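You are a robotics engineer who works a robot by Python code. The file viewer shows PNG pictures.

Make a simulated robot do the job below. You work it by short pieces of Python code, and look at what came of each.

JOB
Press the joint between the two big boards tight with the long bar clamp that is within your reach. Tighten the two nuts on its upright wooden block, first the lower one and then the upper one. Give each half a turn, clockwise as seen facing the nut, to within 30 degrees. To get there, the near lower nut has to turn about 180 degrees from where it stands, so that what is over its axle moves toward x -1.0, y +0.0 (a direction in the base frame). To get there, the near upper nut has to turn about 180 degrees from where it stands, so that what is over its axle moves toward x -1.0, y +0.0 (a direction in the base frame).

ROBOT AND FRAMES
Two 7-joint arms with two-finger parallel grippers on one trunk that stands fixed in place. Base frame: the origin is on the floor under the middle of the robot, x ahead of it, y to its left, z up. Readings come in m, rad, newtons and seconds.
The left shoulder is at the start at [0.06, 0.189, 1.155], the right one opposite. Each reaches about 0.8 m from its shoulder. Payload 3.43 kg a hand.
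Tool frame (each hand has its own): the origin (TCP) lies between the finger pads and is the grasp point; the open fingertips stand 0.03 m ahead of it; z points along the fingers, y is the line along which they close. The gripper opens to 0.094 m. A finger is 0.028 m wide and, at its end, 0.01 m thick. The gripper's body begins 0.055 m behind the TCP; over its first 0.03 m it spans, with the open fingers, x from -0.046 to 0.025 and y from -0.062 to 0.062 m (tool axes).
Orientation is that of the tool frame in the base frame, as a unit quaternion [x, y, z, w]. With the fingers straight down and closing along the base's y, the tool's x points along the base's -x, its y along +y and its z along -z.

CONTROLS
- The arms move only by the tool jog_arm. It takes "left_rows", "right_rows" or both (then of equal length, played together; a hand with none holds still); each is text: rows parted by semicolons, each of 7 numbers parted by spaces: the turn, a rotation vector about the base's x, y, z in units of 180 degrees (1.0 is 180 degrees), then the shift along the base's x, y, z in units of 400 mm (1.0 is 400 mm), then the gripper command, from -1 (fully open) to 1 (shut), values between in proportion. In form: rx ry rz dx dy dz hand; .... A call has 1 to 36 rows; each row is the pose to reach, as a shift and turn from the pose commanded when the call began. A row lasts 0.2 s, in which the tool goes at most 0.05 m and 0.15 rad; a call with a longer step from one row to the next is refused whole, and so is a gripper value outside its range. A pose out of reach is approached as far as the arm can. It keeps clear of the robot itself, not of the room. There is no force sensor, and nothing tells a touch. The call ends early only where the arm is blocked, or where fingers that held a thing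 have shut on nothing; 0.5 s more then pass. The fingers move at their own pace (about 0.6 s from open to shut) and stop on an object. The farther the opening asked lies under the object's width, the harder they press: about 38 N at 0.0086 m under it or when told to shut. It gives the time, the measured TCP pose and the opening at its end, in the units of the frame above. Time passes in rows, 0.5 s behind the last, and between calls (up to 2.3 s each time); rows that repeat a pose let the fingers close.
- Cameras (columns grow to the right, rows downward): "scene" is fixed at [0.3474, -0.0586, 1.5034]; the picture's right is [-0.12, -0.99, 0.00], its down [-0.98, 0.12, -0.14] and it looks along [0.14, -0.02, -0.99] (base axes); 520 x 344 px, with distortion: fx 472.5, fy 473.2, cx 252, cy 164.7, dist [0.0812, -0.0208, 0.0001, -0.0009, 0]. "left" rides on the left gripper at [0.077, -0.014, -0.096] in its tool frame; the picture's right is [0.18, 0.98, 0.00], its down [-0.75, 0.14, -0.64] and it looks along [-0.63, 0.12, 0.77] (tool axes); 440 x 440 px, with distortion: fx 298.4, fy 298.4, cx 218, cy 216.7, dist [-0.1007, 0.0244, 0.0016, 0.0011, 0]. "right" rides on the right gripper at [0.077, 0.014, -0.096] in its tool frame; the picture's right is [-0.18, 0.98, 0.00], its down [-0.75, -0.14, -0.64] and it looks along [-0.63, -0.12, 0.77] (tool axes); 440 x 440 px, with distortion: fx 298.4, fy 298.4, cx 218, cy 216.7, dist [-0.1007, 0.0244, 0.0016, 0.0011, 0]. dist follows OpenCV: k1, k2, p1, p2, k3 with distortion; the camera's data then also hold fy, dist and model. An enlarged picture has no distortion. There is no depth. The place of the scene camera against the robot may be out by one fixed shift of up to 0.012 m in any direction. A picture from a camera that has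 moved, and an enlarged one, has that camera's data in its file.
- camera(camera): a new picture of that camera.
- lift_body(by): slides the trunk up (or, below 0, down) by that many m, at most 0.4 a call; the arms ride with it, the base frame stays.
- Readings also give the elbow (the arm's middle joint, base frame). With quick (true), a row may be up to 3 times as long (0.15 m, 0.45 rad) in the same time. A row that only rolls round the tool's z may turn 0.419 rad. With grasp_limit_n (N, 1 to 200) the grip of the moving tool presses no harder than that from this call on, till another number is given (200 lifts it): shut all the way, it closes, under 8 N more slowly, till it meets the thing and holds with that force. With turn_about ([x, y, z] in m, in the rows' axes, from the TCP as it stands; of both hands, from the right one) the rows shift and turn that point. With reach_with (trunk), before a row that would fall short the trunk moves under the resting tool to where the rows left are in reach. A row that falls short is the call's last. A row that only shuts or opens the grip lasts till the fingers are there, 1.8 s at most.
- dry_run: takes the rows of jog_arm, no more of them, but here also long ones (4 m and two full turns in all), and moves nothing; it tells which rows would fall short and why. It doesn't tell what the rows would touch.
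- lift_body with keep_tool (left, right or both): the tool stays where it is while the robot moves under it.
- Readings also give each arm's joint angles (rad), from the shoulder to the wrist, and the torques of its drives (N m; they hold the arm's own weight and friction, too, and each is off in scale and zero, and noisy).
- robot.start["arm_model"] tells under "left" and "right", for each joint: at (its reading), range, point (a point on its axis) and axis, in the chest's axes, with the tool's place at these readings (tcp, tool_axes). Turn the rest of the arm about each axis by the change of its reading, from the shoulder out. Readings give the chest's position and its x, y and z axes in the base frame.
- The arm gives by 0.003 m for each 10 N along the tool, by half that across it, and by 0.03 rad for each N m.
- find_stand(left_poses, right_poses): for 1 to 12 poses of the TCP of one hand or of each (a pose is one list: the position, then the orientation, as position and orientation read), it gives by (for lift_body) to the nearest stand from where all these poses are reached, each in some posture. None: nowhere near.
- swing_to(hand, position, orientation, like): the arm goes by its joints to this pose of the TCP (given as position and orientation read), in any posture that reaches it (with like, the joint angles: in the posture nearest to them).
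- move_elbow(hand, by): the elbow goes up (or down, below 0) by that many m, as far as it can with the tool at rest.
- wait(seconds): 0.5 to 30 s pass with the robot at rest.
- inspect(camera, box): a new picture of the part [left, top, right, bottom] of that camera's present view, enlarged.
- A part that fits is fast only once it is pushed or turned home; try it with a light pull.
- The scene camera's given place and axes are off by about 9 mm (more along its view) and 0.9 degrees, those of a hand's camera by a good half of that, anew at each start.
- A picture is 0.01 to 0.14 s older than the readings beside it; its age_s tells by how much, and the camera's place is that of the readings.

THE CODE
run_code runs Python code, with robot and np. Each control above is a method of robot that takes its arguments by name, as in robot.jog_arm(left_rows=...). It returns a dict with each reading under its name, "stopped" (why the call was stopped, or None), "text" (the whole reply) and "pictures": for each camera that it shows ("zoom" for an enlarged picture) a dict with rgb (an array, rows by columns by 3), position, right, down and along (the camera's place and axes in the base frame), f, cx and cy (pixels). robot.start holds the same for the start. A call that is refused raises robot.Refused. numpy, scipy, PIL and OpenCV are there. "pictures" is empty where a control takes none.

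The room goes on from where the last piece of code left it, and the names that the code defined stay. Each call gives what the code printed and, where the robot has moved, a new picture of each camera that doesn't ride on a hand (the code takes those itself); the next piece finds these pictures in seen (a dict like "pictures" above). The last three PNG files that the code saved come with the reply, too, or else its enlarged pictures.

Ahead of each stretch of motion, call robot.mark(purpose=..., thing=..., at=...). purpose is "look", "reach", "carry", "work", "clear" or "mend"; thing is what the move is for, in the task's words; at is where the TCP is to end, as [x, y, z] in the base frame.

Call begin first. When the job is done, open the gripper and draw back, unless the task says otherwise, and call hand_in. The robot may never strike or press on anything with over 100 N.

Request:
begin()

```text
The code runs in /workdir/runs/start0.
time: 0.0
left_position: [0.4017, 0.1021, 0.9548]
left_orientation: [0.0, 1.0, 0.001, -0.001]
left_width: 0.0938
left_joint angles: [-0.25, 0.361, 0.463, 1.845, 0.0, 0.473, 0.25]
left_joint torques: [-0.12, -10.46, -7.71, -2.79, -0.04, -0.03, -0.01]
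left_elbow: [0.2499, 0.14, 1.3842]
right_position: [0.4265, -0.3033, 0.9708]
right_orientation: [0.001, 1.0, 0.001, -0.001]
right_width: 0.094
right_joint angles: [0.302, 0.234, 0.744, 1.497, 0.0, 0.665, -0.302]
right_joint torques: [-0.68, -10.95, -9.0, -4.13, -0.03, 0.01, 0.08]
right_elbow: [0.2378, -0.246, 1.3689]
trunk travel left (down, up): [-0.727, 0.263]
chest position: [0.002, 0.0002, 1.1548]
chest axes: [[1.0, 0.0, -0.0016], [0.0, 1.0, 0.0006], [0.0016, -0.0006, 1.0]]
at 0 s; pictures: scene
```

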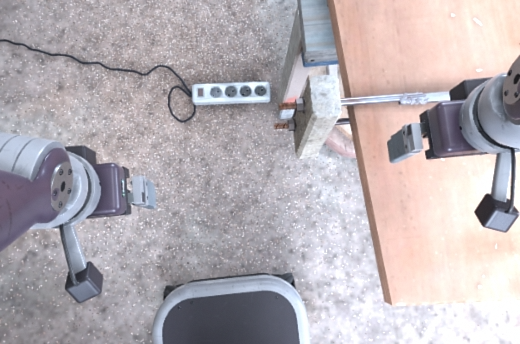

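```python
import json
print({k:v for k,v in robot.start.items() if k not in('pictures','text')})
from PIL import Image
def save(p,name,s=1):
    im=Image.fromarray(np.asarray(p['rgb']).astype('uint8'))
    if s!=1: im=im.resize((int(im.width*s),int(im.height*s)),Image.LANCZOS)
    im.save(name)
r=robot.inspect(camera='scene',box=[260,60,380,180])
print(r['text']); z0=r['pictures']['zoom']; print({k:v for k,v in z0.items() if k!='rgb'})
save(z0,'z0.png')
L0=robot.camera(camera='left')['pictures']['left'];save(L0,'l0.png',2)
R0=robot.camera(camera='right')['pictures']['right'];save(R0,'r0.png',2)
print({k:v for k,v in L0.items() if k!='rgb'})
print({k:v for k,v in R0.items() if k!='rgb'})
S0=robot.start['pictures']['scene'];print({k:v for k,v in S0.items() if k!='rgb'})
```

```text
{'stopped': None, 'time': 0.0, 'left_position': [0.4017, 0.1021, 0.9548], 'left_orientation': [0.0, 1.0, 0.001, -0.001], 'left_width': 0.0938, 'left_joint angles': [-0.25, 0.361, 0.463, 1.845, 0.0, 0.473, 0.25], 'left_joint torques': [-0.12, -10.46, -7.71, -2.79, -0.04, -0.03, -0.01], 'left_elbow': [0.2499, 0.14, 1.3842], 'right_position': [0.4265, -0.3033, 0.9708], 'right_orientation': [0.001, 1.0, 0.001, -0.001], 'right_width': 0.094, 'right_joint angles': [0.302, 0.234, 0.744, 1.497, 0.0, 0.665, -0.302], 'right_joint torques': [-0.68, -10.95, -9.0, -4.13, -0.03, 0.01, 0.08], 'right_elbow': [0.2378, -0.246, 1.3689], 'trunk travel left (down, up)': [-0.727, 0.263], 'chest position': [0.002, 0.0002, 1.1548], 'chest axes': [[1.0, 0.0, -0.0016], [0.0, 1.0, 0.0006], [0.0016, -0.0006, 1.0]], 'arm_model': {'left': {'at': [-0.24958, 0.36093, 0.46164, 1.84551, -0.00017, 0.47298, 0.24976], 'range': [[-2.25147, 2.25147], [-0.31416, 2.70526], [-0.45379, 1.65806], [0.03491, 2.56563], [-2.86234, 2.86234],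 [-2.00713, 0.95993], [-3.00197, 3.00197]], 'point': [[0.0583, 0.1894, -0.0996], [0.0582, 0.1895, 0.0004], [0.1123, 0.1757, 0.149], [0.2478, 0.1412, 0.2318], [0.316, 0.1238, 0.1707], [0.3975, 0.103, 0.0072], [0.3977, 0.1029, -0.0628]], 'axis': [[-0.0016, 0.0006, 1.0], [0.247, 0.969, -0.0002], [0.247, 0.969, -0.0002], [0.247, 0.969, -0.0002], [-0.4433, 0.1131, 0.8892], [0.2472, 0.969, 0.0], [-0.0022, 0.0006, 1.0]], 'slides': [False, False, False, False, False, False, False], 'tcp': [0.398, 0.1029, -0.1978], 'tool_axes': [[-1.0, 0.0001, -0.0022], [0.0001, 1.0, -0.0006], [0.0022, -0.0006, -1.0]]}, 'right': {'at': [0.30229, 0.23457, 0.74403, 1.49714, 0.00017, 0.66532, -0.30247], 'range': [[-2.25147, 2.25147], [-0.31416, 2.70526], [-0.45379, 1.65806], [0.03491, 2.56563], [-2.86234, 2.86234], [-2.00713, 0.95993], [-3.00197, 3.00197]], 'point': [[0.0583, -0.1882, -0.0994], [0.0582, -0.1882, 0.0006], [0.0932, -0.1991, 0.1551], [0.2373, -0.244, 0.2152], [0.3145, -0.2681, 0.1687], [0.4231, -0.302, 0.0242], [0.4233, -0.302, -0.0458]], 'axis': [[0.0016, -0.0006, -1.0], [0.2977, 0.9547, -0.0001], [0.2977, 0.9547, -0.0001], [0.2977, 0.9547, -0.0001], [0.5909, -0.1843, -0.7854], [0.2978, 0.9546, 0.0], [0.0021, -0.0006, -1.0]], 'slides': [False, False, False, False, False, False, False], 'tcp': [0.4236, -0.3021, -0.1808], 'tool_axes': [[-1.0, 0.0, -0.0021], [0.0, 1.0, -0.0006], [0.0021, -0.0006, -1.0]]}}}
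2.90 times; it has an f, cx and cy of its own
{'position': array([ 0.3474, -0.0586,  1.5034]), 'right': array([-0.1175, -0.9931,  0.    ]), 'down': array([-0.9831,  0.1163, -0.1417]), 'along': array([ 0.1407, -0.0166, -0.9899]), 'f': 1371.8, 'cx': 63.5, 'cy': 302.4, 'age_s': 0.023}
{'position': array([0.3241, 0.0885, 1.0503]), 'right': array([-1.842e-01,  9.829e-01,  8.000e-04]), 'down': array([0.7528, 0.1405, 0.643 ]), 'along': array([ 0.632 ,  0.119 , -0.7657]), 'f': 298.4, 'cx': 218.0, 'cy': 216.7, 'fy': 298.4, 'dist': array([-0.1007,  0.0244,  0.0016,  0.0011,  0.    ]), 'model': 'radial', 'age_s': 0.037}
{'position': array([ 0.3505, -0.2873,  1.0688]), 'right': array([0.1849, 0.9828, 0.0011]), 'down': array([ 0.754 , -0.1426,  0.6412]), 'along': array([ 0.6303, -0.1177, -0.7674]), 'f': 298.4, 'cx': 218.0, 'cy': 216.7, 'fy': 298.4, 'dist': array([-0.1007,  0.0244,  0.0016,  0.0011,  0.    ]), 'model': 'radial', 'age_s': 0.047}
{'position': array([ 0.3474, -0.0586,  1.5034]), 'right': array([-0.1175, -0.9931,  0.    ]), 'down': array([-0.9831,  0.1163, -0.1417]), 'along': array([ 0.1407, -0.0166, -0.9899]), 'f': 472.5, 'cx': 252.0, 'cy': 164.7, 'fy': 473.2, 'dist': array([ 0.0812, -0.0208,  0.0001, -0.0009,  0.    ]), 'model': 'radial', 'age_s': 0.023}
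at 0 s; pictures: z0.png, l0.png, r0.png
```

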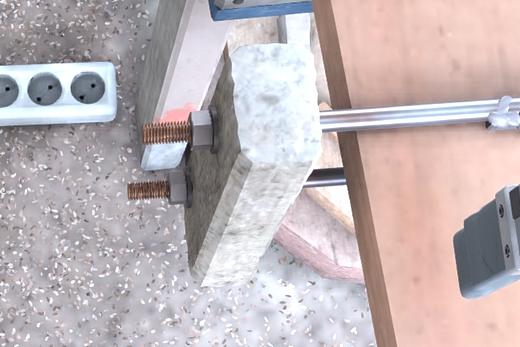

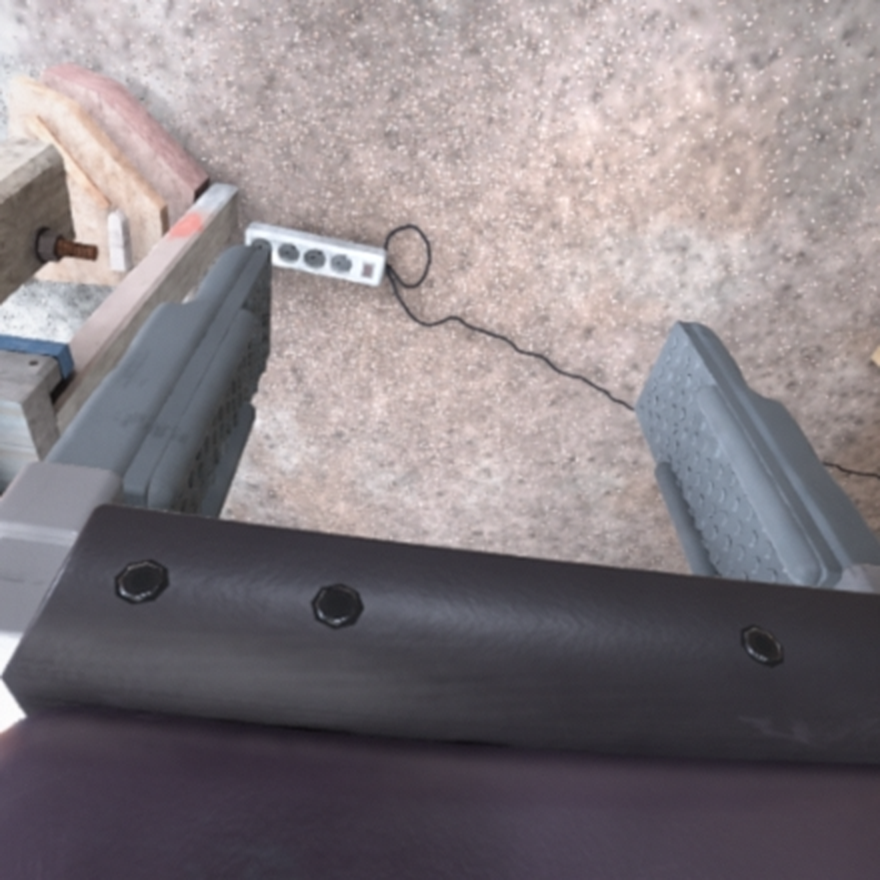

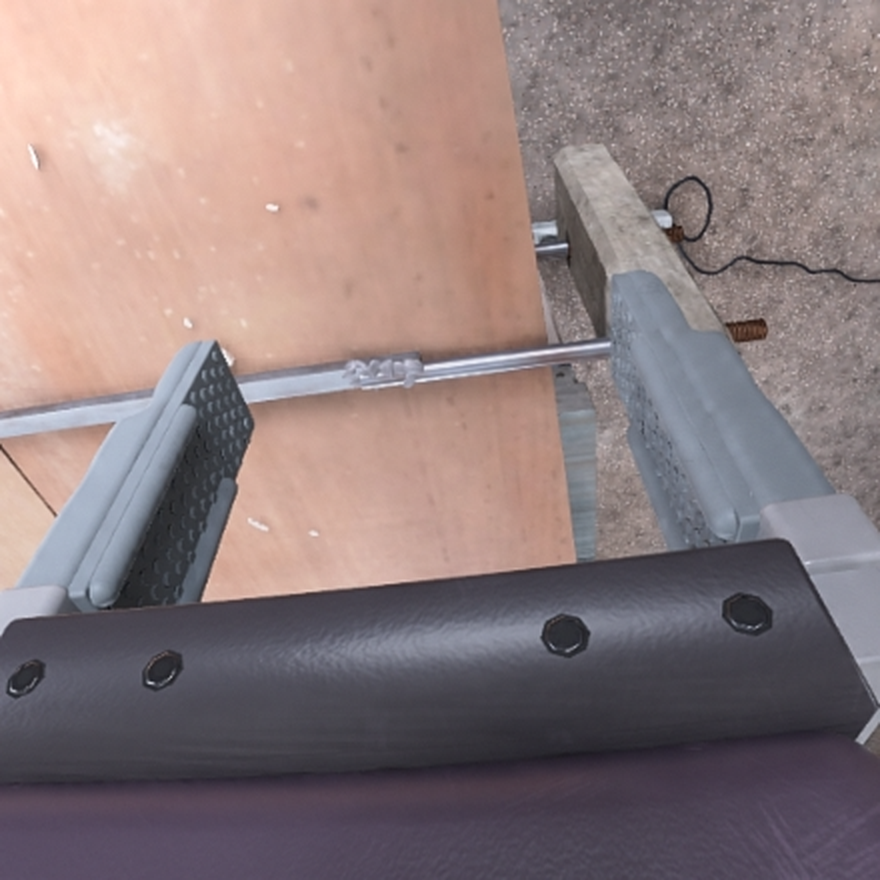

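```python
zs=robot.inspect(camera='scene',box=[265,88,325,148])['pictures']['zoom'];save(zs,'zs.png',2)
zl=robot.inspect(camera='left',box=[0,85,75,160])['pictures']['zoom'];save(zl,'zl.png',2)
zr=robot.inspect(camera='right',box=[300,90,400,190])['pictures']['zoom'];save(zr,'zr.png',2)
for z in (zs,zl,zr): print(z['rgb'].shape,{k:v for k,v in z.items() if k!='rgb'})
```

```text
(347, 520, 3) {'position': array([ 0.3474, -0.0586,  1.5034]), 'right': array([-0.1175, -0.9931,  0.    ]), 'down': array([-0.9831,  0.1163, -0.1417]), 'along': array([ 0.1407, -0.0166, -0.9899]), 'f': 2739.9, 'cx': 11.0, 'cy': 443.1, 'age_s': 0.023}
(440, 440, 3) {'position': array([0.3241, 0.0885, 1.0503]), 'right': array([-1.842e-01,  9.829e-01,  8.000e-04]), 'down': array([0.7528, 0.1405, 0.643 ]), 'along': array([ 0.632 ,  0.119 , -0.7657]), 'f': 1496.6, 'cx': 1178.3, 'cy': 723.3, 'age_s': 0.037}
(440, 440, 3) {'position': array([ 0.3505, -0.2873,  1.0688]), 'right': array([0.1849, 0.9828, 0.0011]), 'down': array([ 0.754 , -0.1426,  0.6412]), 'along': array([ 0.6303, -0.1177, -0.7674]), 'f': 1201.4, 'cx': -332.9, 'cy': 544.1, 'age_s': 0.047}
at 0 s; pictures: zs.png, zl.png, zr.png
```

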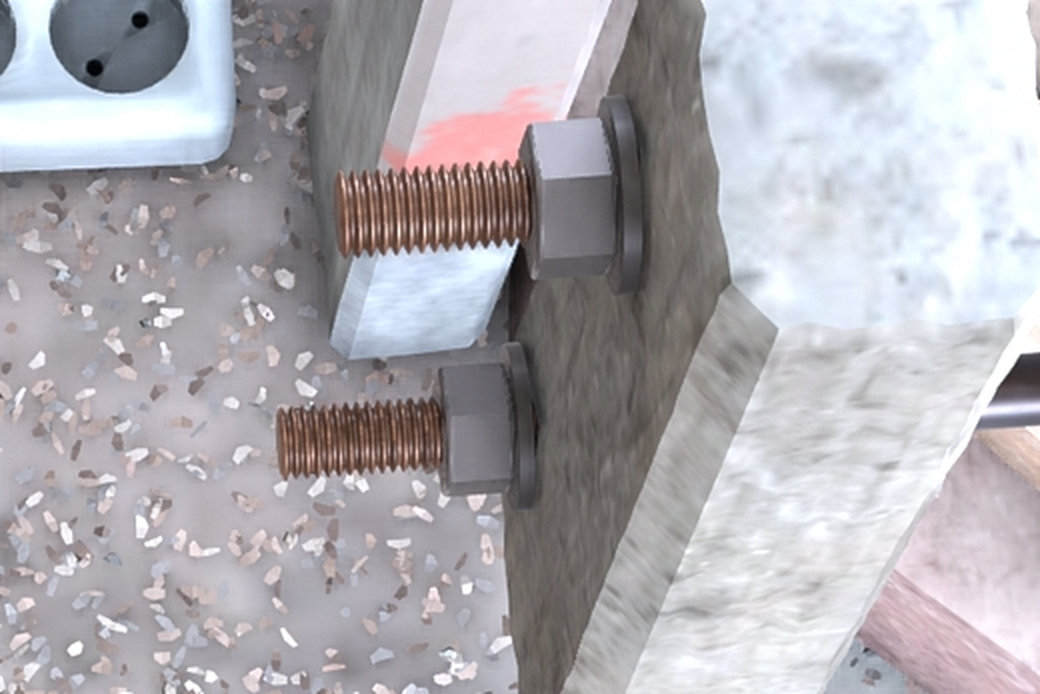

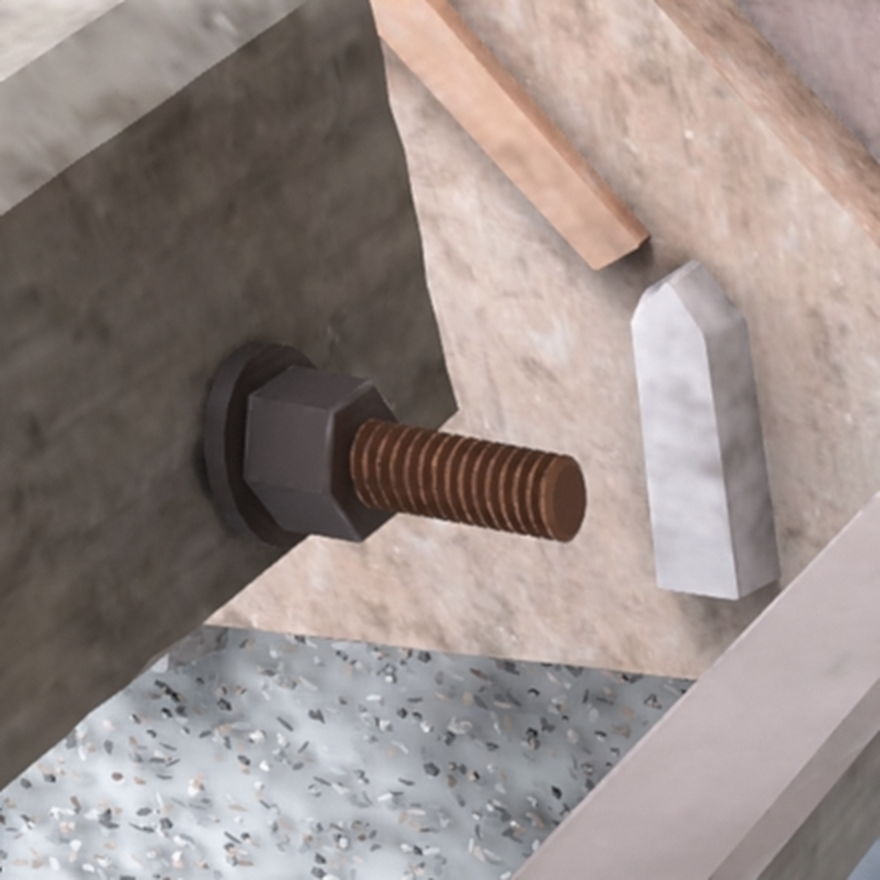

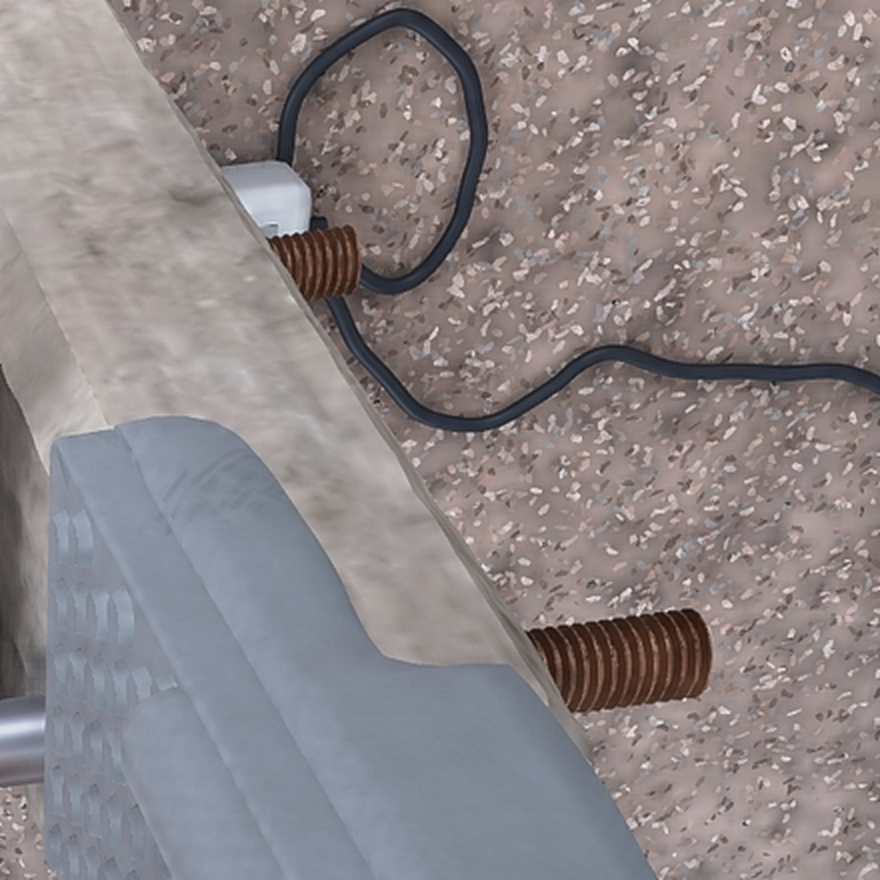

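```python
import cv2
from scipy.spatial.transform import Rotation as Rot
def ray(p,u,v):
    if 'dist' in p and p.get('dist') is not None:
        K=np.array([[p['f'],0,p['cx']],[0,p.get('fy',p['f']),p['cy']],[0,0,1]])
        x,y=cv2.undistortPoints(np.array([[[u,v]]],float),K,np.array(p['dist'],float))[0,0]
    else:
        x,y=(u-p['cx'])/p['f'],(v-p['cy'])/p['f']
    d=np.array(p['right'])*x+np.array(p['down'])*y+np.array(p['along'])
    return np.array(p['position'],float),d/np.linalg.norm(d)
def proj(p,X):
    d=np.array(X)-np.array(p['position'])
    c=np.array([d@p['right'],d@p['down'],d@p['along']])
    if 'dist' in p and p.get('dist') is not None:
        K=np.array([[p['f'],0,p['cx']],[0,p.get('fy',p['f']),p['cy']],[0,0,1]])
        return cv2.projectPoints(c[None],np.zeros(3),np.zeros(3),K,np.array(p['dist'],float))[0].ravel()
    return np.array([p['cx']+p['f']*c[0]/c[2],p['cy']+p['f']*c[1]/c[2]])
def tri(rays):
    A=np.zeros((3,3));b=np.zeros(3)
    for o,d in rays:
        M=np.eye(3)-np.outer(d,d);A+=M;b+=M@o
    X=np.linalg.solve(A,b)
    return X,[np.round(np.linalg.norm((np.eye(3)-np.outer(d,d))@(X-o)),4) for o,d in rays]
np.set_printoptions(precision=4,suppress=True)
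ls=ray(zs,279/2,443/2); ll=ray(zl,566/2,498/2); lr=ray(zr,356/2,260/2)
us=ray(zs,338/2,213/2); ur=ray(zr,703/2,654/2)
print('lower tip',tri([ls,ll,lr]),tri([ls,ll]),tri([ll,lr]),tri([ls,lr]))
print('upper tip',tri([us,ur]))
print('lower nut face',tri([ray(zs,444/2,432/2),ray(zl,366/2,462/2)]))
```

```text
lower tip (array([ 0.5422, -0.1297,  0.6337]), [np.float64(0.0075), np.float64(0.003), np.float64(0.007)]) (array([ 0.5334, -0.1227,  0.6499]), [np.float64(0.0015), np.float64(0.0015)]) (array([ 0.5452, -0.1336,  0.6319]), [np.float64(0.0035), np.float64(0.0035)]) (array([ 0.5466, -0.1271,  0.6233]), [np.float64(0.0067), np.float64(0.0067)])
upper tip (array([ 0.5441, -0.1284,  0.7741]), [np.float64(0.0066), np.float64(0.0066)])
lower nut face (array([ 0.5324, -0.1487,  0.6503]), [np.float64(0.001), np.float64(0.001)])
at 0 s; pictures: none, as the robot has not moved
```

```python
za=robot.inspect(camera='scene',box=[240,0,400,110])['pictures']['zoom'];save(za,'za.png',2)
zb=robot.inspect(camera='left',box=[0,70,160,250])['pictures']['zoom'];save(zb,'zb.png',2)
zc=robot.inspect(camera='scene',box=[320,40,520,180])['pictures']['zoom'];save(zc,'zc.png',2)
def onz(p,u,v,z):
    o,d=ray(p,u,v);return o+d*(z-o[2])/d[2]
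def ony(p,u,v,y):
    o,d=ray(p,u,v);return o+d*(y-o[1])/d[1]
```

```text
at 0 s; pictures: za.png, zb.png, zc.png
```

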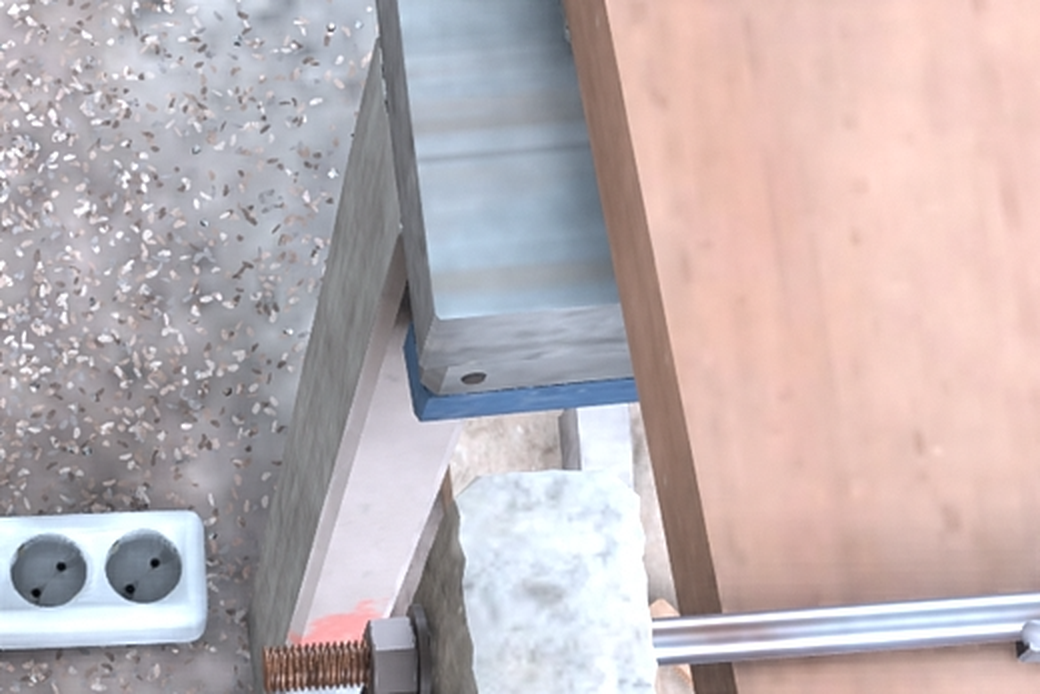

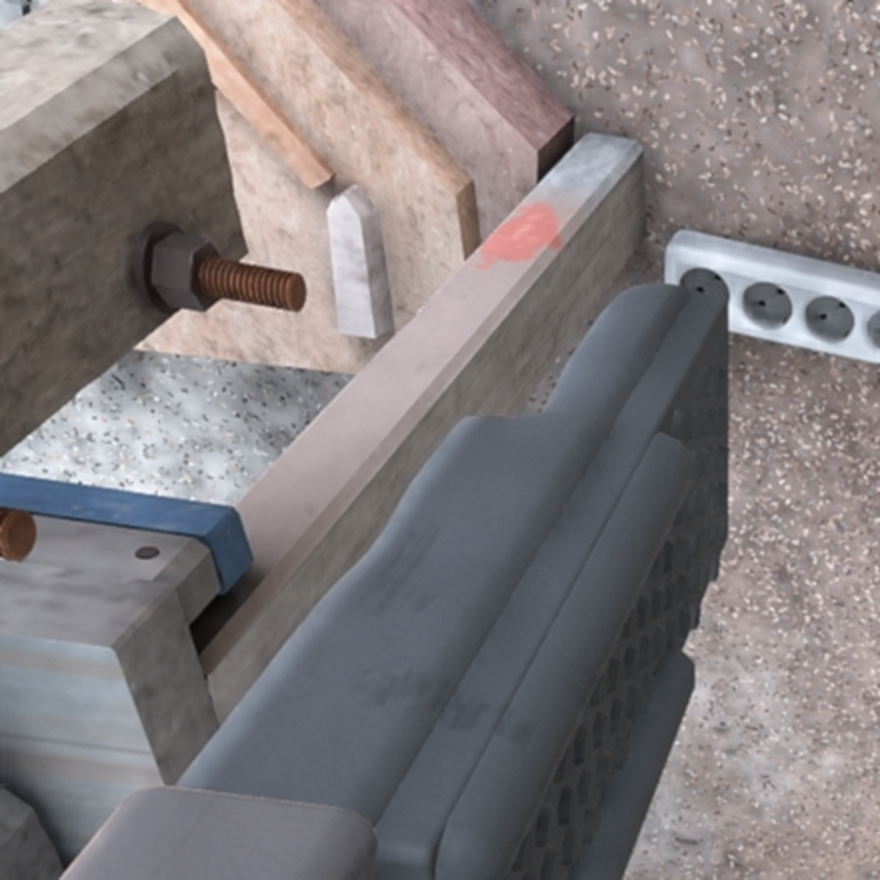

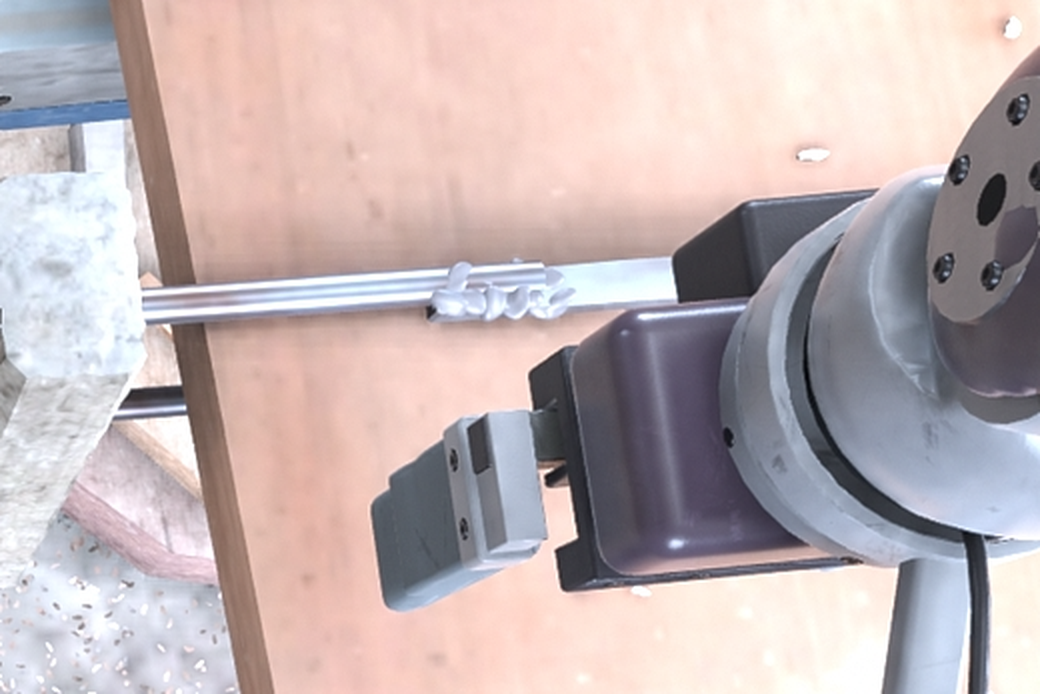

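```python
ul=ray(zb,18/2,535/2)
print('upper tip',tri([us,ul]),tri([ul,ur]),tri([us,ul,ur]))
print('beam corner',tri([ray(za,437/2,320/2),ray(zb,115/2,648/2)]))
print('beam screw',tri([ray(za,473/2,378/2),ray(zb,147/2,552/2)]))
print('blue corner',tri([ray(za,420/2,420/2),ray(zb,236/2,506/2)]))
print('leg foot',tri([ray(zs,348/2,358/2),ray(zb,636/2,142/2)]))
print('red',tri([ray(zs,480/2,140/2),ray(zb,525/2,235/2)]))
for z in (0.78,0.8):
    a=onz(zs,338/2,213/2,z);b=onz(zc,430/2,289/2,z);c=onz(zc,145/2,305/2,z);print(a,c,b,np.degrees(np.arctan2((a-b)[0],(a-b)[1])))
    a=onz(R0,767/2,328/2,z);b=onz(R0,430/2,370/2,z);c=onz(R0,5/2,424/2,z);print(a,b,c,np.degrees(np.arctan2((a-b)[0],(a-b)[1])))
print('board edge',onz(S0,328,0,0.77),onz(S0,385,303,0.77),onz(S0,519,300,0.77))
print('block top',[onz(z0,u,v,0.83) for u,v in[(232,47),(308,43),(320,155),(248,162)]])
AM=robot.start['arm_model']
def fk(q,hand='left',chest=np.array([0.002,0.0002,1.1548])):
    m=AM[hand];R=np.eye(3);t=np.zeros(3);pts=[]
    for i in range(7):
        p=np.array(m['point'][i]);a=np.array(m['axis'][i]);a/=np.linalg.norm(a)
        pts.append(R@p+t+chest)
        Ri=Rot.from_rotvec(a*(q[i]-m['at'][i])).as_matrix()
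        t=t+R@(p-Ri@p);R=R@Ri
    return R@np.array(m['tcp'])+t+chest,R@np.array(m['tool_axes']).T,np.array(pts)
print(fk(robot.start['left_joint angles']))
```

```text
upper tip (array([ 0.5341, -0.1243,  0.7864]), [np.float64(0.0013), np.float64(0.0013)]) (array([ 0.5447, -0.1338,  0.777 ]), [np.float64(0.0033), np.float64(0.0033)]) (array([ 0.5414, -0.1301,  0.7781]), [np.float64(0.0068), np.float64(0.0024), np.float64(0.0069)])
beam corner (array([ 0.6604, -0.195 ,  0.6782]), [np.float64(0.0011), np.float64(0.0011)])
beam screw (array([ 0.6616, -0.213 ,  0.6222]), [np.float64(0.0006), np.float64(0.0006)])
blue corner (array([ 0.6645, -0.2016,  0.5808]), [np.float64(0.0007), np.float64(0.0007)])
leg foot (array([ 0.6931, -0.1905,  0.0245]), [np.float64(0.0005), np.float64(0.0005)])
red (array([ 0.7033, -0.2149,  0.195 ]), [np.float64(0.0012), np.float64(0.0012)])
[ 0.5369 -0.1242  0.78  ] [ 0.5326 -0.2217  0.78  ] [ 0.5272 -0.3119  0.78  ] 2.944887232657526
[ 0.5459 -0.1333  0.78  ] [ 0.54   -0.3262  0.78  ] [ 0.5269 -0.6076  0.78  ] 1.7530270981967397
[ 0.5316 -0.1224  0.8   ] [ 0.5275 -0.2172  0.8   ] [ 0.5222 -0.3049  0.8   ] 2.944887232657506
[ 0.5323 -0.144   0.8   ] [ 0.5268 -0.3235  0.8   ] [ 0.5147 -0.5854  0.8   ] 1.7530270981967544
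board edge [ 0.7063 -0.226   0.77  ] [ 0.2223 -0.2431  0.77  ] [ 0.2066 -0.4369  0.77  ]
block top [array([ 0.5636, -0.1706,  0.83  ]), array([ 0.5611, -0.2093,  0.83  ]), array([ 0.5024, -0.207 ,  0.83  ]), array([ 0.5031, -0.1705,  0.83  ])]
(array([0.3997, 0.103 , 0.9567]), array([[-1.    ,  0.0001,  0.0013],
       [ 0.0001,  1.    , -0.0004],
       [-0.0013, -0.0004, -1.    ]]), array([[0.0603, 0.1896, 1.0552],
       [0.0602, 0.1897, 1.1552],
       [0.1143, 0.1759, 1.3038],
       [0.2499, 0.1413, 1.3864],
       [0.318 , 0.1239, 1.3252],
       [0.3994, 0.1031, 1.1617],
       [0.3995, 0.103 , 1.0917]]))
at 0 s; pictures: none, as the robot has not moved
```

```python
from scipy.optimize import least_squares
def frame(yaw_deg,pitch_deg=0):
    a=np.radians(yaw_deg);b=np.radians(pitch_deg)
    n=np.array([np.sin(a)*np.cos(b),np.cos(a)*np.cos(b),np.sin(b)])
    e1=np.array([-np.cos(a),np.sin(a),0]); up=np.cross(n,e1)
    return n,up,e1
n,up,e1=frame(2.3);print(n,up,e1)
def Rtool(phi):
    p=np.radians(phi);x=up*np.cos(p)+e1*np.sin(p);z=-n
    return np.column_stack([x,np.cross(z,x),z])
lo_face=np.array([0.534,-0.150,0.645]);up_face=np.array([0.534,-0.150,0.785])
rng=np.array(AM['left']['range'])
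def ik(p,R,q0,dz=0):
    ch=np.array([0.002,0.0002,1.1548+dz])
    def f(q):
        pp,RR,_=fk(q,chest=ch)
        return np.r_[(pp-p)*100,Rot.from_matrix(RR@R.T).as_rotvec()*30,(q-q0)*0.05]
    s=least_squares(f,np.clip(q0,rng[:,0]+1e-3,rng[:,1]-1e-3),bounds=(rng[:,0],rng[:,1]))
    return s.x,np.linalg.norm(s.fun[:6])
q0=np.array(robot.start['left_joint angles'])
for dz in (0,-0.1,-0.2):
  for name,F in(('lo',lo_face),('up',up_face)):
    q=q0.copy()
    for phi in (90,):
        q,e=ik(F+n*0.021,Rtool(phi),q,dz);print(dz,name,phi,q,round(e,3),fk(q,chest=np.array([0.002,0.0002,1.1548+dz]))[2][[3,5]].ravel())
def pose(p,R): return list(map(float,p))+list(map(float,Rot.from_matrix(R).as_quat()))
for phis in ((-114,-24,66),(-54,36,126),(6,96,186),(66,156,246)):
    print(phis,robot.find_stand(left_poses=[pose(F+n*0.021,Rtool(a)) for F in(lo_face,up_face) for a in phis])['text'])
```

```text
[0.0401 0.9992 0.    ] [ 0. -0.  1.] [-0.9992  0.0401  0.    ]
0 lo 90 [-0.3654  2.5055 -0.223   0.0349  1.7915  0.9599 -0.7701] 12.89 [0.2398 0.121  0.8978 0.4473 0.0416 0.74  ]
0 up 90 [-0.3857  2.525  -0.4538  0.0349  1.7586  0.9599 -0.5636] 10.872 [0.2592 0.1089 0.9194 0.4913 0.0147 0.8117]
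-0.1 lo 90 [-0.3797  2.574  -0.4538  0.0349  1.7643  0.9599 -0.6105] 10.868 [0.2487 0.1144 0.8092 0.4761 0.0237 0.6893]
-0.1 up 90 [-0.3801  1.0754  1.2037  0.0349  1.7951  0.9599 -0.7665] 11.83 [0.281  0.1015 1.0014 0.4879 0.0188 0.8443]
-0.2 lo 90 [-0.3807  1.2864  1.0208  0.0349  1.8007  0.9599 -0.7941] 12.041 [0.2894 0.098  0.8678 0.492  0.0169 0.7045]
-0.2 up 90 [-0.3792  0.6613  1.4949  0.0349  1.7668  0.9599 -0.6439] 11.086 [0.2559 0.1117 0.9642 0.4792 0.0227 0.8356]
(-114, -24, 66) by: -0.4
(-54, 36, 126) by: -0.4
(6, 96, 186) by: -0.4
(66, 156, 246) by: -0.4
at 0 s; pictures: scene
```

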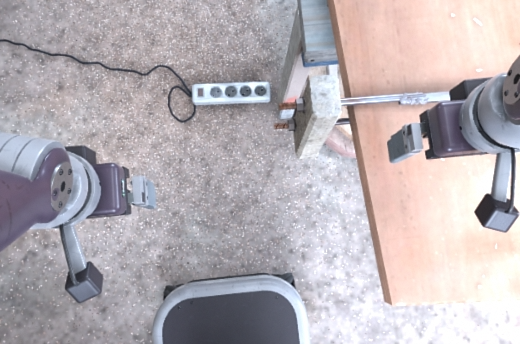

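```python
qs=np.array([-0.23,0.9,0.5,0.9,-1.4,-1.3,0.0])
for dz in (-0.2,-0.25,-0.3,-0.35,-0.4):
  for name,F in(('lo',lo_face),('up',up_face)):
    for phi in (6,):
        best=min((ik(F+n*0.021,Rtool(phi),np.r_[qs[:6],j],dz) for j in(-2,0,2)),key=lambda t:t[1])
        q,e=best;print(dz,name,phi,q,round(e,3),fk(q,chest=np.array([0.002,0.0002,1.1548+dz]))[2][[3,5]].ravel())
for h in (0.1,0.15,0.2):
    print(h,robot.dry_run(right_rows=f"0 0 0 0 0 {h/0.4} -1")['text'])
print(robot.dry_run(right_rows=f"0 {-30/180} 0 0 0 {0.22/0.4} -1")['text'])
print(robot.dry_run(right_rows=f"0 {-45/180} 0 0.1 0 {0.28/0.4} -1")['text'])
```

```text
-0.2 lo 6 [-0.2314  1.9     0.2491  0.105  -1.4495 -1.4225 -2.366 ] 0.0 [0.3176 0.129  0.7885 0.5432 0.0758 0.645 ]
-0.2 up 6 [-0.2315  1.1192  0.5849  0.739  -1.4238 -1.4478 -2.5551] 0.0 [0.3479 0.1219 0.9695 0.5432 0.0758 0.785 ]
-0.25 lo 6 [-0.2314  1.5028  0.4125  0.5312 -1.4234 -1.4483 -2.5586] 0.0 [0.3485 0.1217 0.8302 0.5432 0.0758 0.645 ]
-0.25 up 6 [-0.2315  0.9597  0.614   0.8308 -1.4286 -1.4422 -2.5166] 0.0 [0.3411 0.1235 0.9616 0.5432 0.0758 0.785 ]
-0.3 lo 6 [-0.2315  1.2705  0.533   0.6536 -1.4221 -1.4498 -2.569 ] 0.0 [0.3504 0.1213 0.8323 0.5432 0.0758 0.645 ]
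-0.3 up 6 [-0.2315  0.8274  0.6139  0.9047 -1.4363 -1.4341 -2.4582] 0.0 [0.3314 0.1258 0.9492 0.5432 0.0758 0.785 ]
-0.35 lo 6 [-0.2315  1.0849  0.5935  0.7587 -1.4245 -1.4469 -2.5491] 0.0 [0.3468 0.1221 0.8283 0.5432 0.0758 0.645 ]
-0.35 up 6 [-0.2315  0.7197  0.5918  0.9585 -1.447  -1.4243 -2.3821] 0.0 [0.3199 0.1285 0.9322 0.5432 0.0758 0.785 ]
-0.4 lo 6 [-0.2315  0.9312  0.6161  0.847  -1.4299 -1.4408 -2.5064] 0.0 [0.3393 0.1239 0.8195 0.5432 0.0758 0.645 ]
-0.4 up 6 [-0.2316  0.6356  0.5526  0.9897 -1.461  -1.4136 -2.2895] 0.0 [0.3076 0.1314 0.9104 0.5432 0.0758 0.785 ]
0.1 every row is in reach
0.15 right hand would fall short: row 1 (row 1: joint 6 at its end (1 is at the shoulder); short by 0.01 m and 0.0 rad; the last pose is in reach with the trunk moved by 0.05 m; with reach_with the robot looks for a place from which the rows are in reach)
0.2 right hand would fall short: row 1 (row 1: joint 6 at its end (1 is at the shoulder); short by 0.06 m and 0.0 rad; the last pose is in reach with the trunk moved by 0.1 m; with reach_with the robot looks for a place from which the rows are in reach)
every row is in reach
every row is in reach
at 0 s; pictures: scene
```

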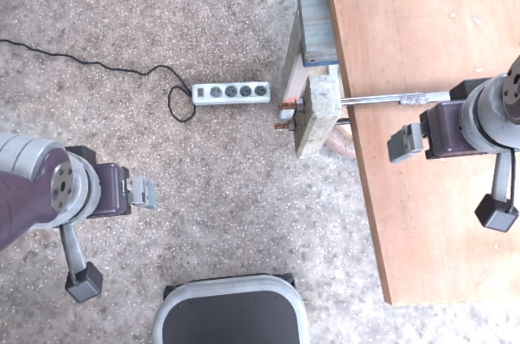

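```python
def G(w): return float(np.clip(1-2*w/0.094,-1,1))
def rows_from(p0,R0,poses):
    out=[]
    for p,R,g in poses:
        rv=Rot.from_matrix(R@R0.T).as_rotvec()/np.pi; d=(p-p0)/0.4
        out.append(' '.join(f'{x:.6f}' for x in (*rv,*d,g)))
    return '; '.join(out)
def steps(p0,R0,poses):
    a=[];pp,RR=p0,R0
    for p,R,g in poses:
        a.append((np.linalg.norm(p-pp),Rot.from_matrix(R@RR.T).magnitude()));pp,RR=p,R
    return np.array(a)
def ss(t): t=np.clip(t,0,1);return t*t*(3-2*t)
def ease(N,a=0.2):
    t=np.linspace(0,1,2001);v=np.minimum(1,np.minimum(t,1-t)/a+0.15);s=np.cumsum(v);s=(s-s[0])/(s[-1]-s[0])
    return np.interp(np.arange(1,N+1)/N,t,s)
DZ=-0.27
pL=np.array(robot.start['left_position']);RL=Rot.from_quat(robot.start['left_orientation']).as_matrix()
pR=np.array(robot.start['right_position']);RR_=Rot.from_quat(robot.start['right_orientation']).as_matrix()
pre=lo_face+n*0.091; tgt=pre+[0,0,-DZ]; Rt=Rtool(185.6)
q1,e=ik(tgt,Rt,np.r_[qs[:6],0.5],0);print(q1,e)
S=np.linspace(0,1,400);path=[]
for s in S:
    q=q0+(q1-q0)*s
    q[4]=q0[4]+(q1[4]-q0[4])*np.clip((s-0.22)/0.78,0,1)**1.6
    q[5]=q0[5]+(q1[5]-q0[5])*(1-(1-s)**1.5)
    p,R,_=fk(q);path.append((p+(pL-fk(q0)[0])*(1-s),R))
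c=np.r_[0,np.cumsum([max(np.linalg.norm(path[i+1][0]-path[i][0])/0.05,Rot.from_matrix(path[i+1][1]@path[i][1].T).magnitude()/0.15) for i in range(399)])];print(c[-1])
N=25;E=ease(N)
posesL=[];posesR=[]
for s in E:
    i=int(np.clip(np.searchsorted(c,s*c[-1]),0,399));posesL.append((path[i][0],path[i][1],G(0.094+(0.05-0.094)*s)))
    posesR.append((pR+np.array([0.03,0,0.23])*s,Rot.from_rotvec([0,-np.radians(35)*s,0]).as_matrix()@RR_,-1))
print(steps(pL,RL,posesL).max(0));print(np.array([p for p,_,_ in posesL])[::2])
rowsL=rows_from(pL,RL,posesL);rowsR=rows_from(pR,RR_,posesR)
d=robot.dry_run(left_rows=rowsL,right_rows=rowsR);print(d)
```

```text
[-0.09    1.3771  0.4387  0.7028 -1.5305 -1.5413  0.5264] 0.00015364716932248228
18.7152082228078
[0.0369 0.1368]
[[ 0.4129  0.1     0.9528]
 [ 0.4527  0.0929  0.948 ]
 [ 0.519   0.0829  0.9474]
 [ 0.5844  0.0756  0.9565]
 [ 0.6395  0.0678  0.9734]
 [ 0.6778  0.0532  0.9936]
 [ 0.6962  0.0301  1.0111]
 [ 0.6934  0.0023  1.0196]
 [ 0.6713 -0.0261  1.0153]
 [ 0.6345 -0.0486  0.9967]
 [ 0.5899 -0.0605  0.9651]
 [ 0.5535 -0.0613  0.9325]
 [ 0.5377 -0.0591  0.915 ]]
{'stopped': None, 'text': 'every row is in reach', 'every row is in reach': '', 'pictures': {}}
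at 0 s; pictures: scene
```

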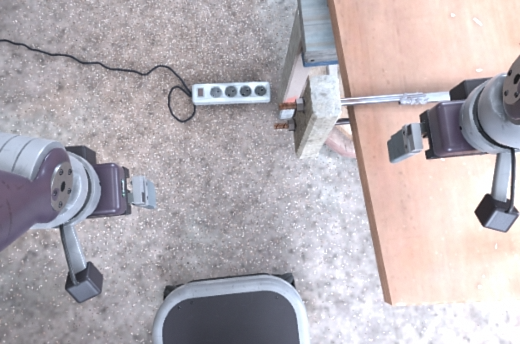

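```python
robot.mark(purpose='reach',thing='near lower nut',at=[float(x) for x in pre])
r=robot.jog_arm(left_rows=rowsL,right_rows=rowsR);print(r['text'])
cmd_p,cmd_R=posesL[-1][0].copy(),posesL[-1][1].copy()
L1=robot.camera(camera='left')['pictures']['left'];save(L1,'l1.png',2);r1=r
```

```text
time: 6.2
left_position: [0.5357, -0.0573, 0.9152]
left_orientation: [0.532, 0.465, -0.486, 0.515]
left_width: 0.0511
left_joint angles: [-0.087, 1.361, 0.424, 0.757, -1.531, -1.546, 0.497]
left_joint torques: [0.05, -16.1, -8.53, -3.62, 0.61, -1.05, 0.02]
left_elbow: [0.3628, 0.1639, 1.1173]
right_position: [0.455, -0.303, 1.201]
right_orientation: [0.0, 0.954, -0.001, 0.3]
right_width: 0.094
right_joint angles: [0.387, -0.295, 0.613, 1.662, 0.377, 0.621, -0.632]
right_joint torques: [-0.42, -5.96, -8.52, -5.83, 0.18, -0.49, 0.09]
right_elbow: [0.0942, -0.2042, 1.4444]
left joints allow a turn about the tool's z of: [3.665, -2.443]
right joints allow a turn about the tool's z of: [3.665, -2.269]
trunk travel left (down, up): [-0.727, 0.263]
chest position: [0.002, 0.0004, 1.1548]
chest axes: [[1.0, 0.0, -0.0016], [0.0, 1.0, 0.0004], [0.0016, -0.0004, 1.0]]
at 6 s; pictures: scene, l1.png
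```

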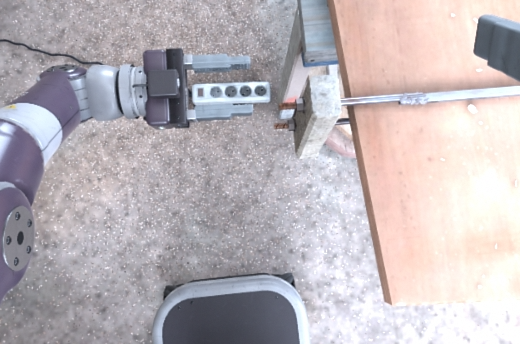

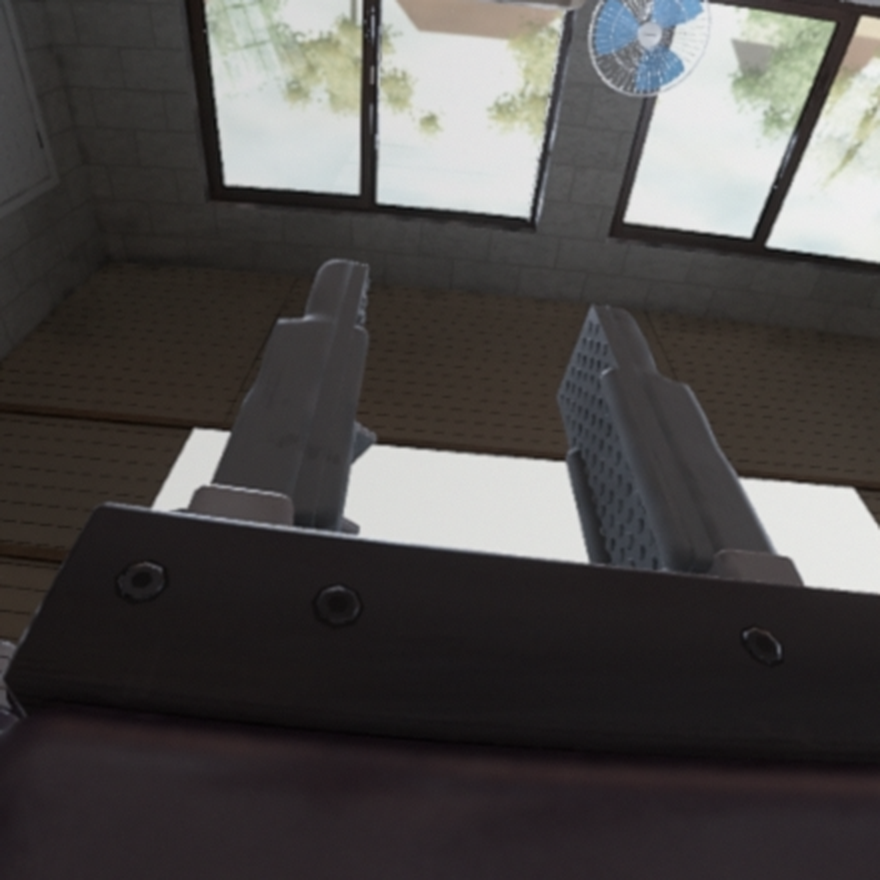

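```python
sA=robot.inspect(camera='scene',box=[180,45,270,125])['pictures']['zoom'];save(sA,'sA.png',2)
r2=robot.lift_body(by=DZ);print(r2['text'])
cmd_p=cmd_p+[0,0,DZ]
L2=robot.camera(camera='left')['pictures']['left'];save(L2,'l2.png',2)
sB=robot.inspect(camera='scene',box=[212,95,305,157])['pictures']['zoom'];save(sB,'sB.png',2)
```

```text
time: 9.9
left_position: [0.5347, -0.0578, 0.6468]
left_orientation: [0.533, 0.464, -0.486, 0.515]
left_width: 0.0511
left_joint angles: [-0.087, 1.361, 0.426, 0.754, -1.531, -1.546, 0.501]
left_joint torques: [-0.27, -16.25, -8.44, -3.58, 0.68, -1.03, -0.01]
left_elbow: [0.3617, 0.1593, 0.8512]
right_position: [0.455, -0.3029, 0.9327]
right_orientation: [0.0, 0.954, -0.001, 0.3]
right_width: 0.094
right_joint angles: [0.386, -0.3, 0.628, 1.649, 0.374, 0.625, -0.628]
right_joint torques: [0.03, -5.44, -8.39, -6.41, 0.24, -0.47, 0.04]
right_elbow: [0.093, -0.202, 1.1761]
trunk travel left (down, up): [-0.457, 0.533]
chest position: [0.0012, -0.0006, 0.8853]
chest axes: [[1.0, 0.0, -0.0017], [0.0, 1.0, 0.0004], [0.0017, -0.0004, 1.0]]
at 10 s; pictures: scene, sA.png, l2.png, sB.png
```

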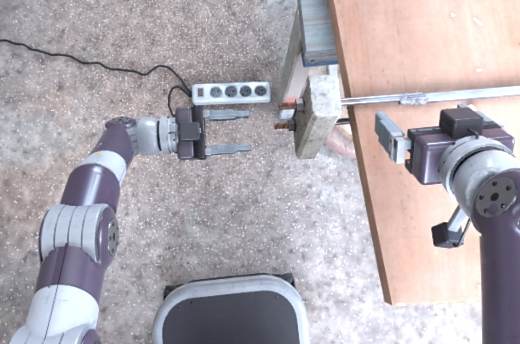

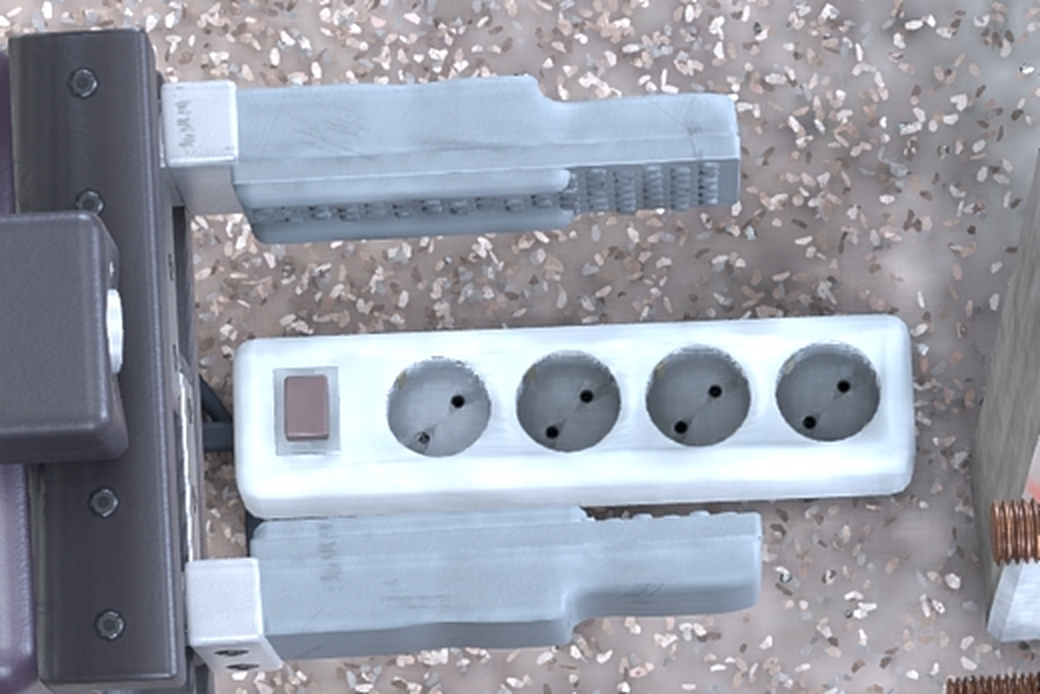

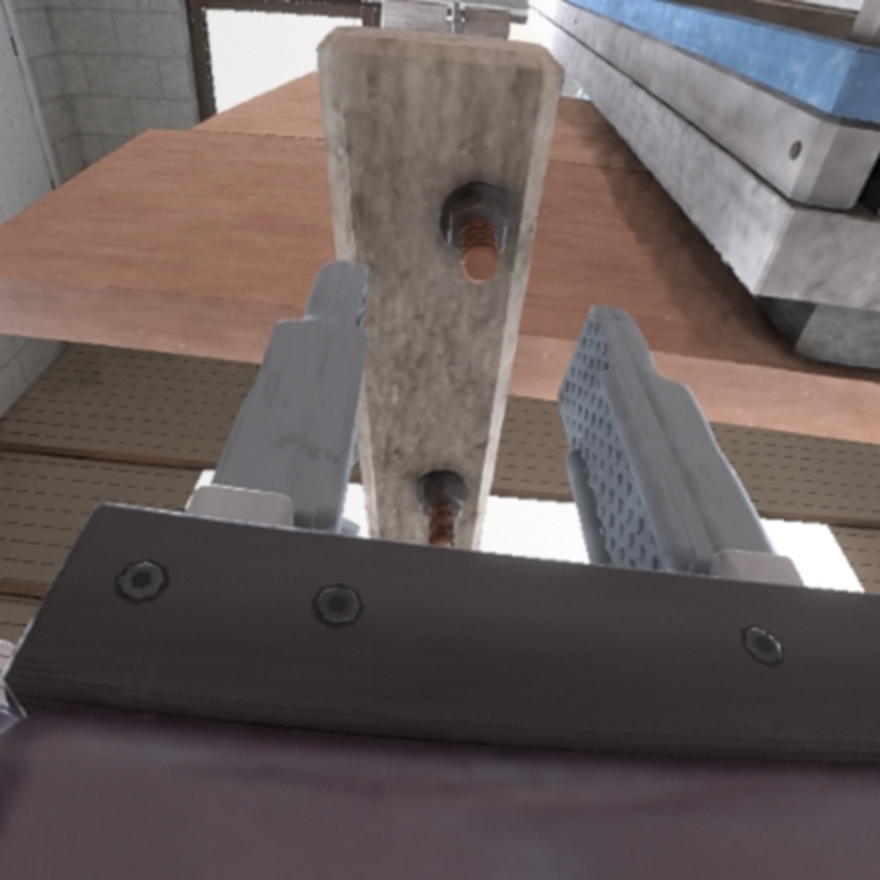

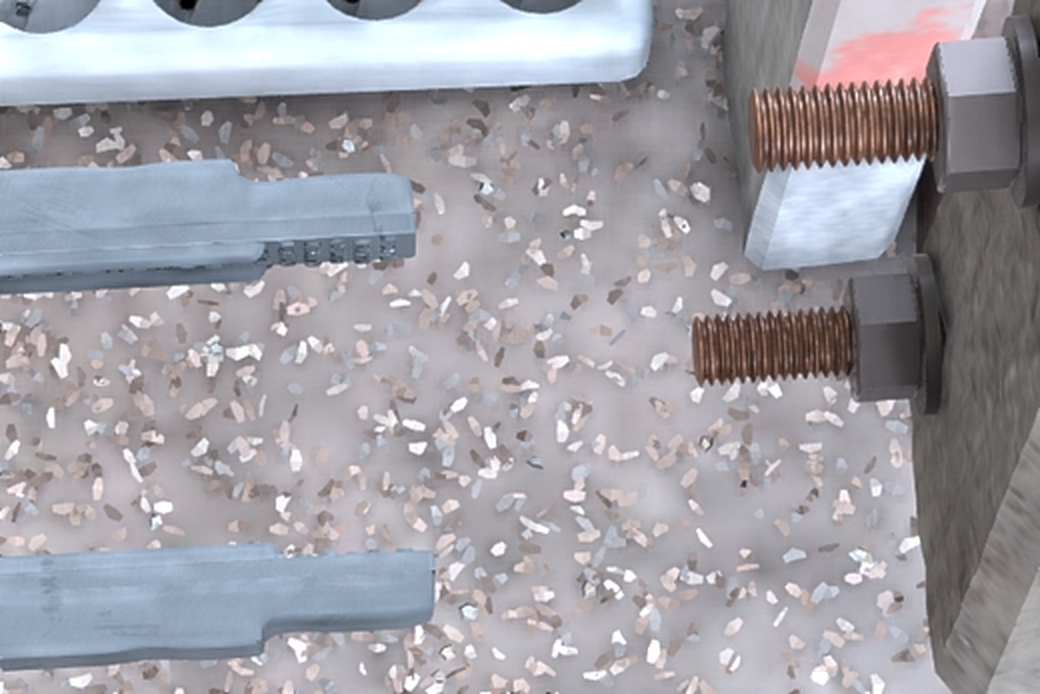

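```python
lB1=robot.inspect(camera='left',box=[200,78,274,152])['pictures']['zoom'];save(lB1,'lB1.png',2)
lB2=robot.inspect(camera='left',box=[150,110,330,290])['pictures']['zoom'];save(lB2,'lB2.png',2.5)
lB3=robot.inspect(camera='left',box=[330,10,440,160])['pictures']['zoom'];save(lB3,'lB3.png',2)
for z in (lB1,lB2,lB3): print(z['rgb'].shape,{k:v for k,v in z.items() if k!='rgb'})
```

```text
(440, 440, 3) {'position': array([0.5331, 0.039 , 0.5683]), 'right': array([ 0.9955, -0.0411, -0.0854]), 'down': array([0.0918, 0.6402, 0.7627]), 'along': array([ 0.0233, -0.767 ,  0.6411]), 'f': 1696.4, 'cx': 109.3, 'cy': 810.0, 'age_s': 0.04}
(440, 440, 3) {'position': array([0.5331, 0.039 , 0.5683]), 'right': array([ 0.9955, -0.0411, -0.0854]), 'down': array([0.0918, 0.6402, 0.7627]), 'along': array([ 0.0233, -0.767 ,  0.6411]), 'f': 712.1, 'cx': 165.5, 'cy': 262.0, 'age_s': 0.04}
(440, 440, 3) {'position': array([0.5331, 0.039 , 0.5683]), 'right': array([ 0.9955, -0.0411, -0.0854]), 'down': array([0.0918, 0.6402, 0.7627]), 'along': array([ 0.0233, -0.767 ,  0.6411]), 'f': 774.6, 'cx': -198.3, 'cy': 590.0, 'age_s': 0.04}
at 10 s; pictures: lB1.png, lB2.png, lB3.png
```

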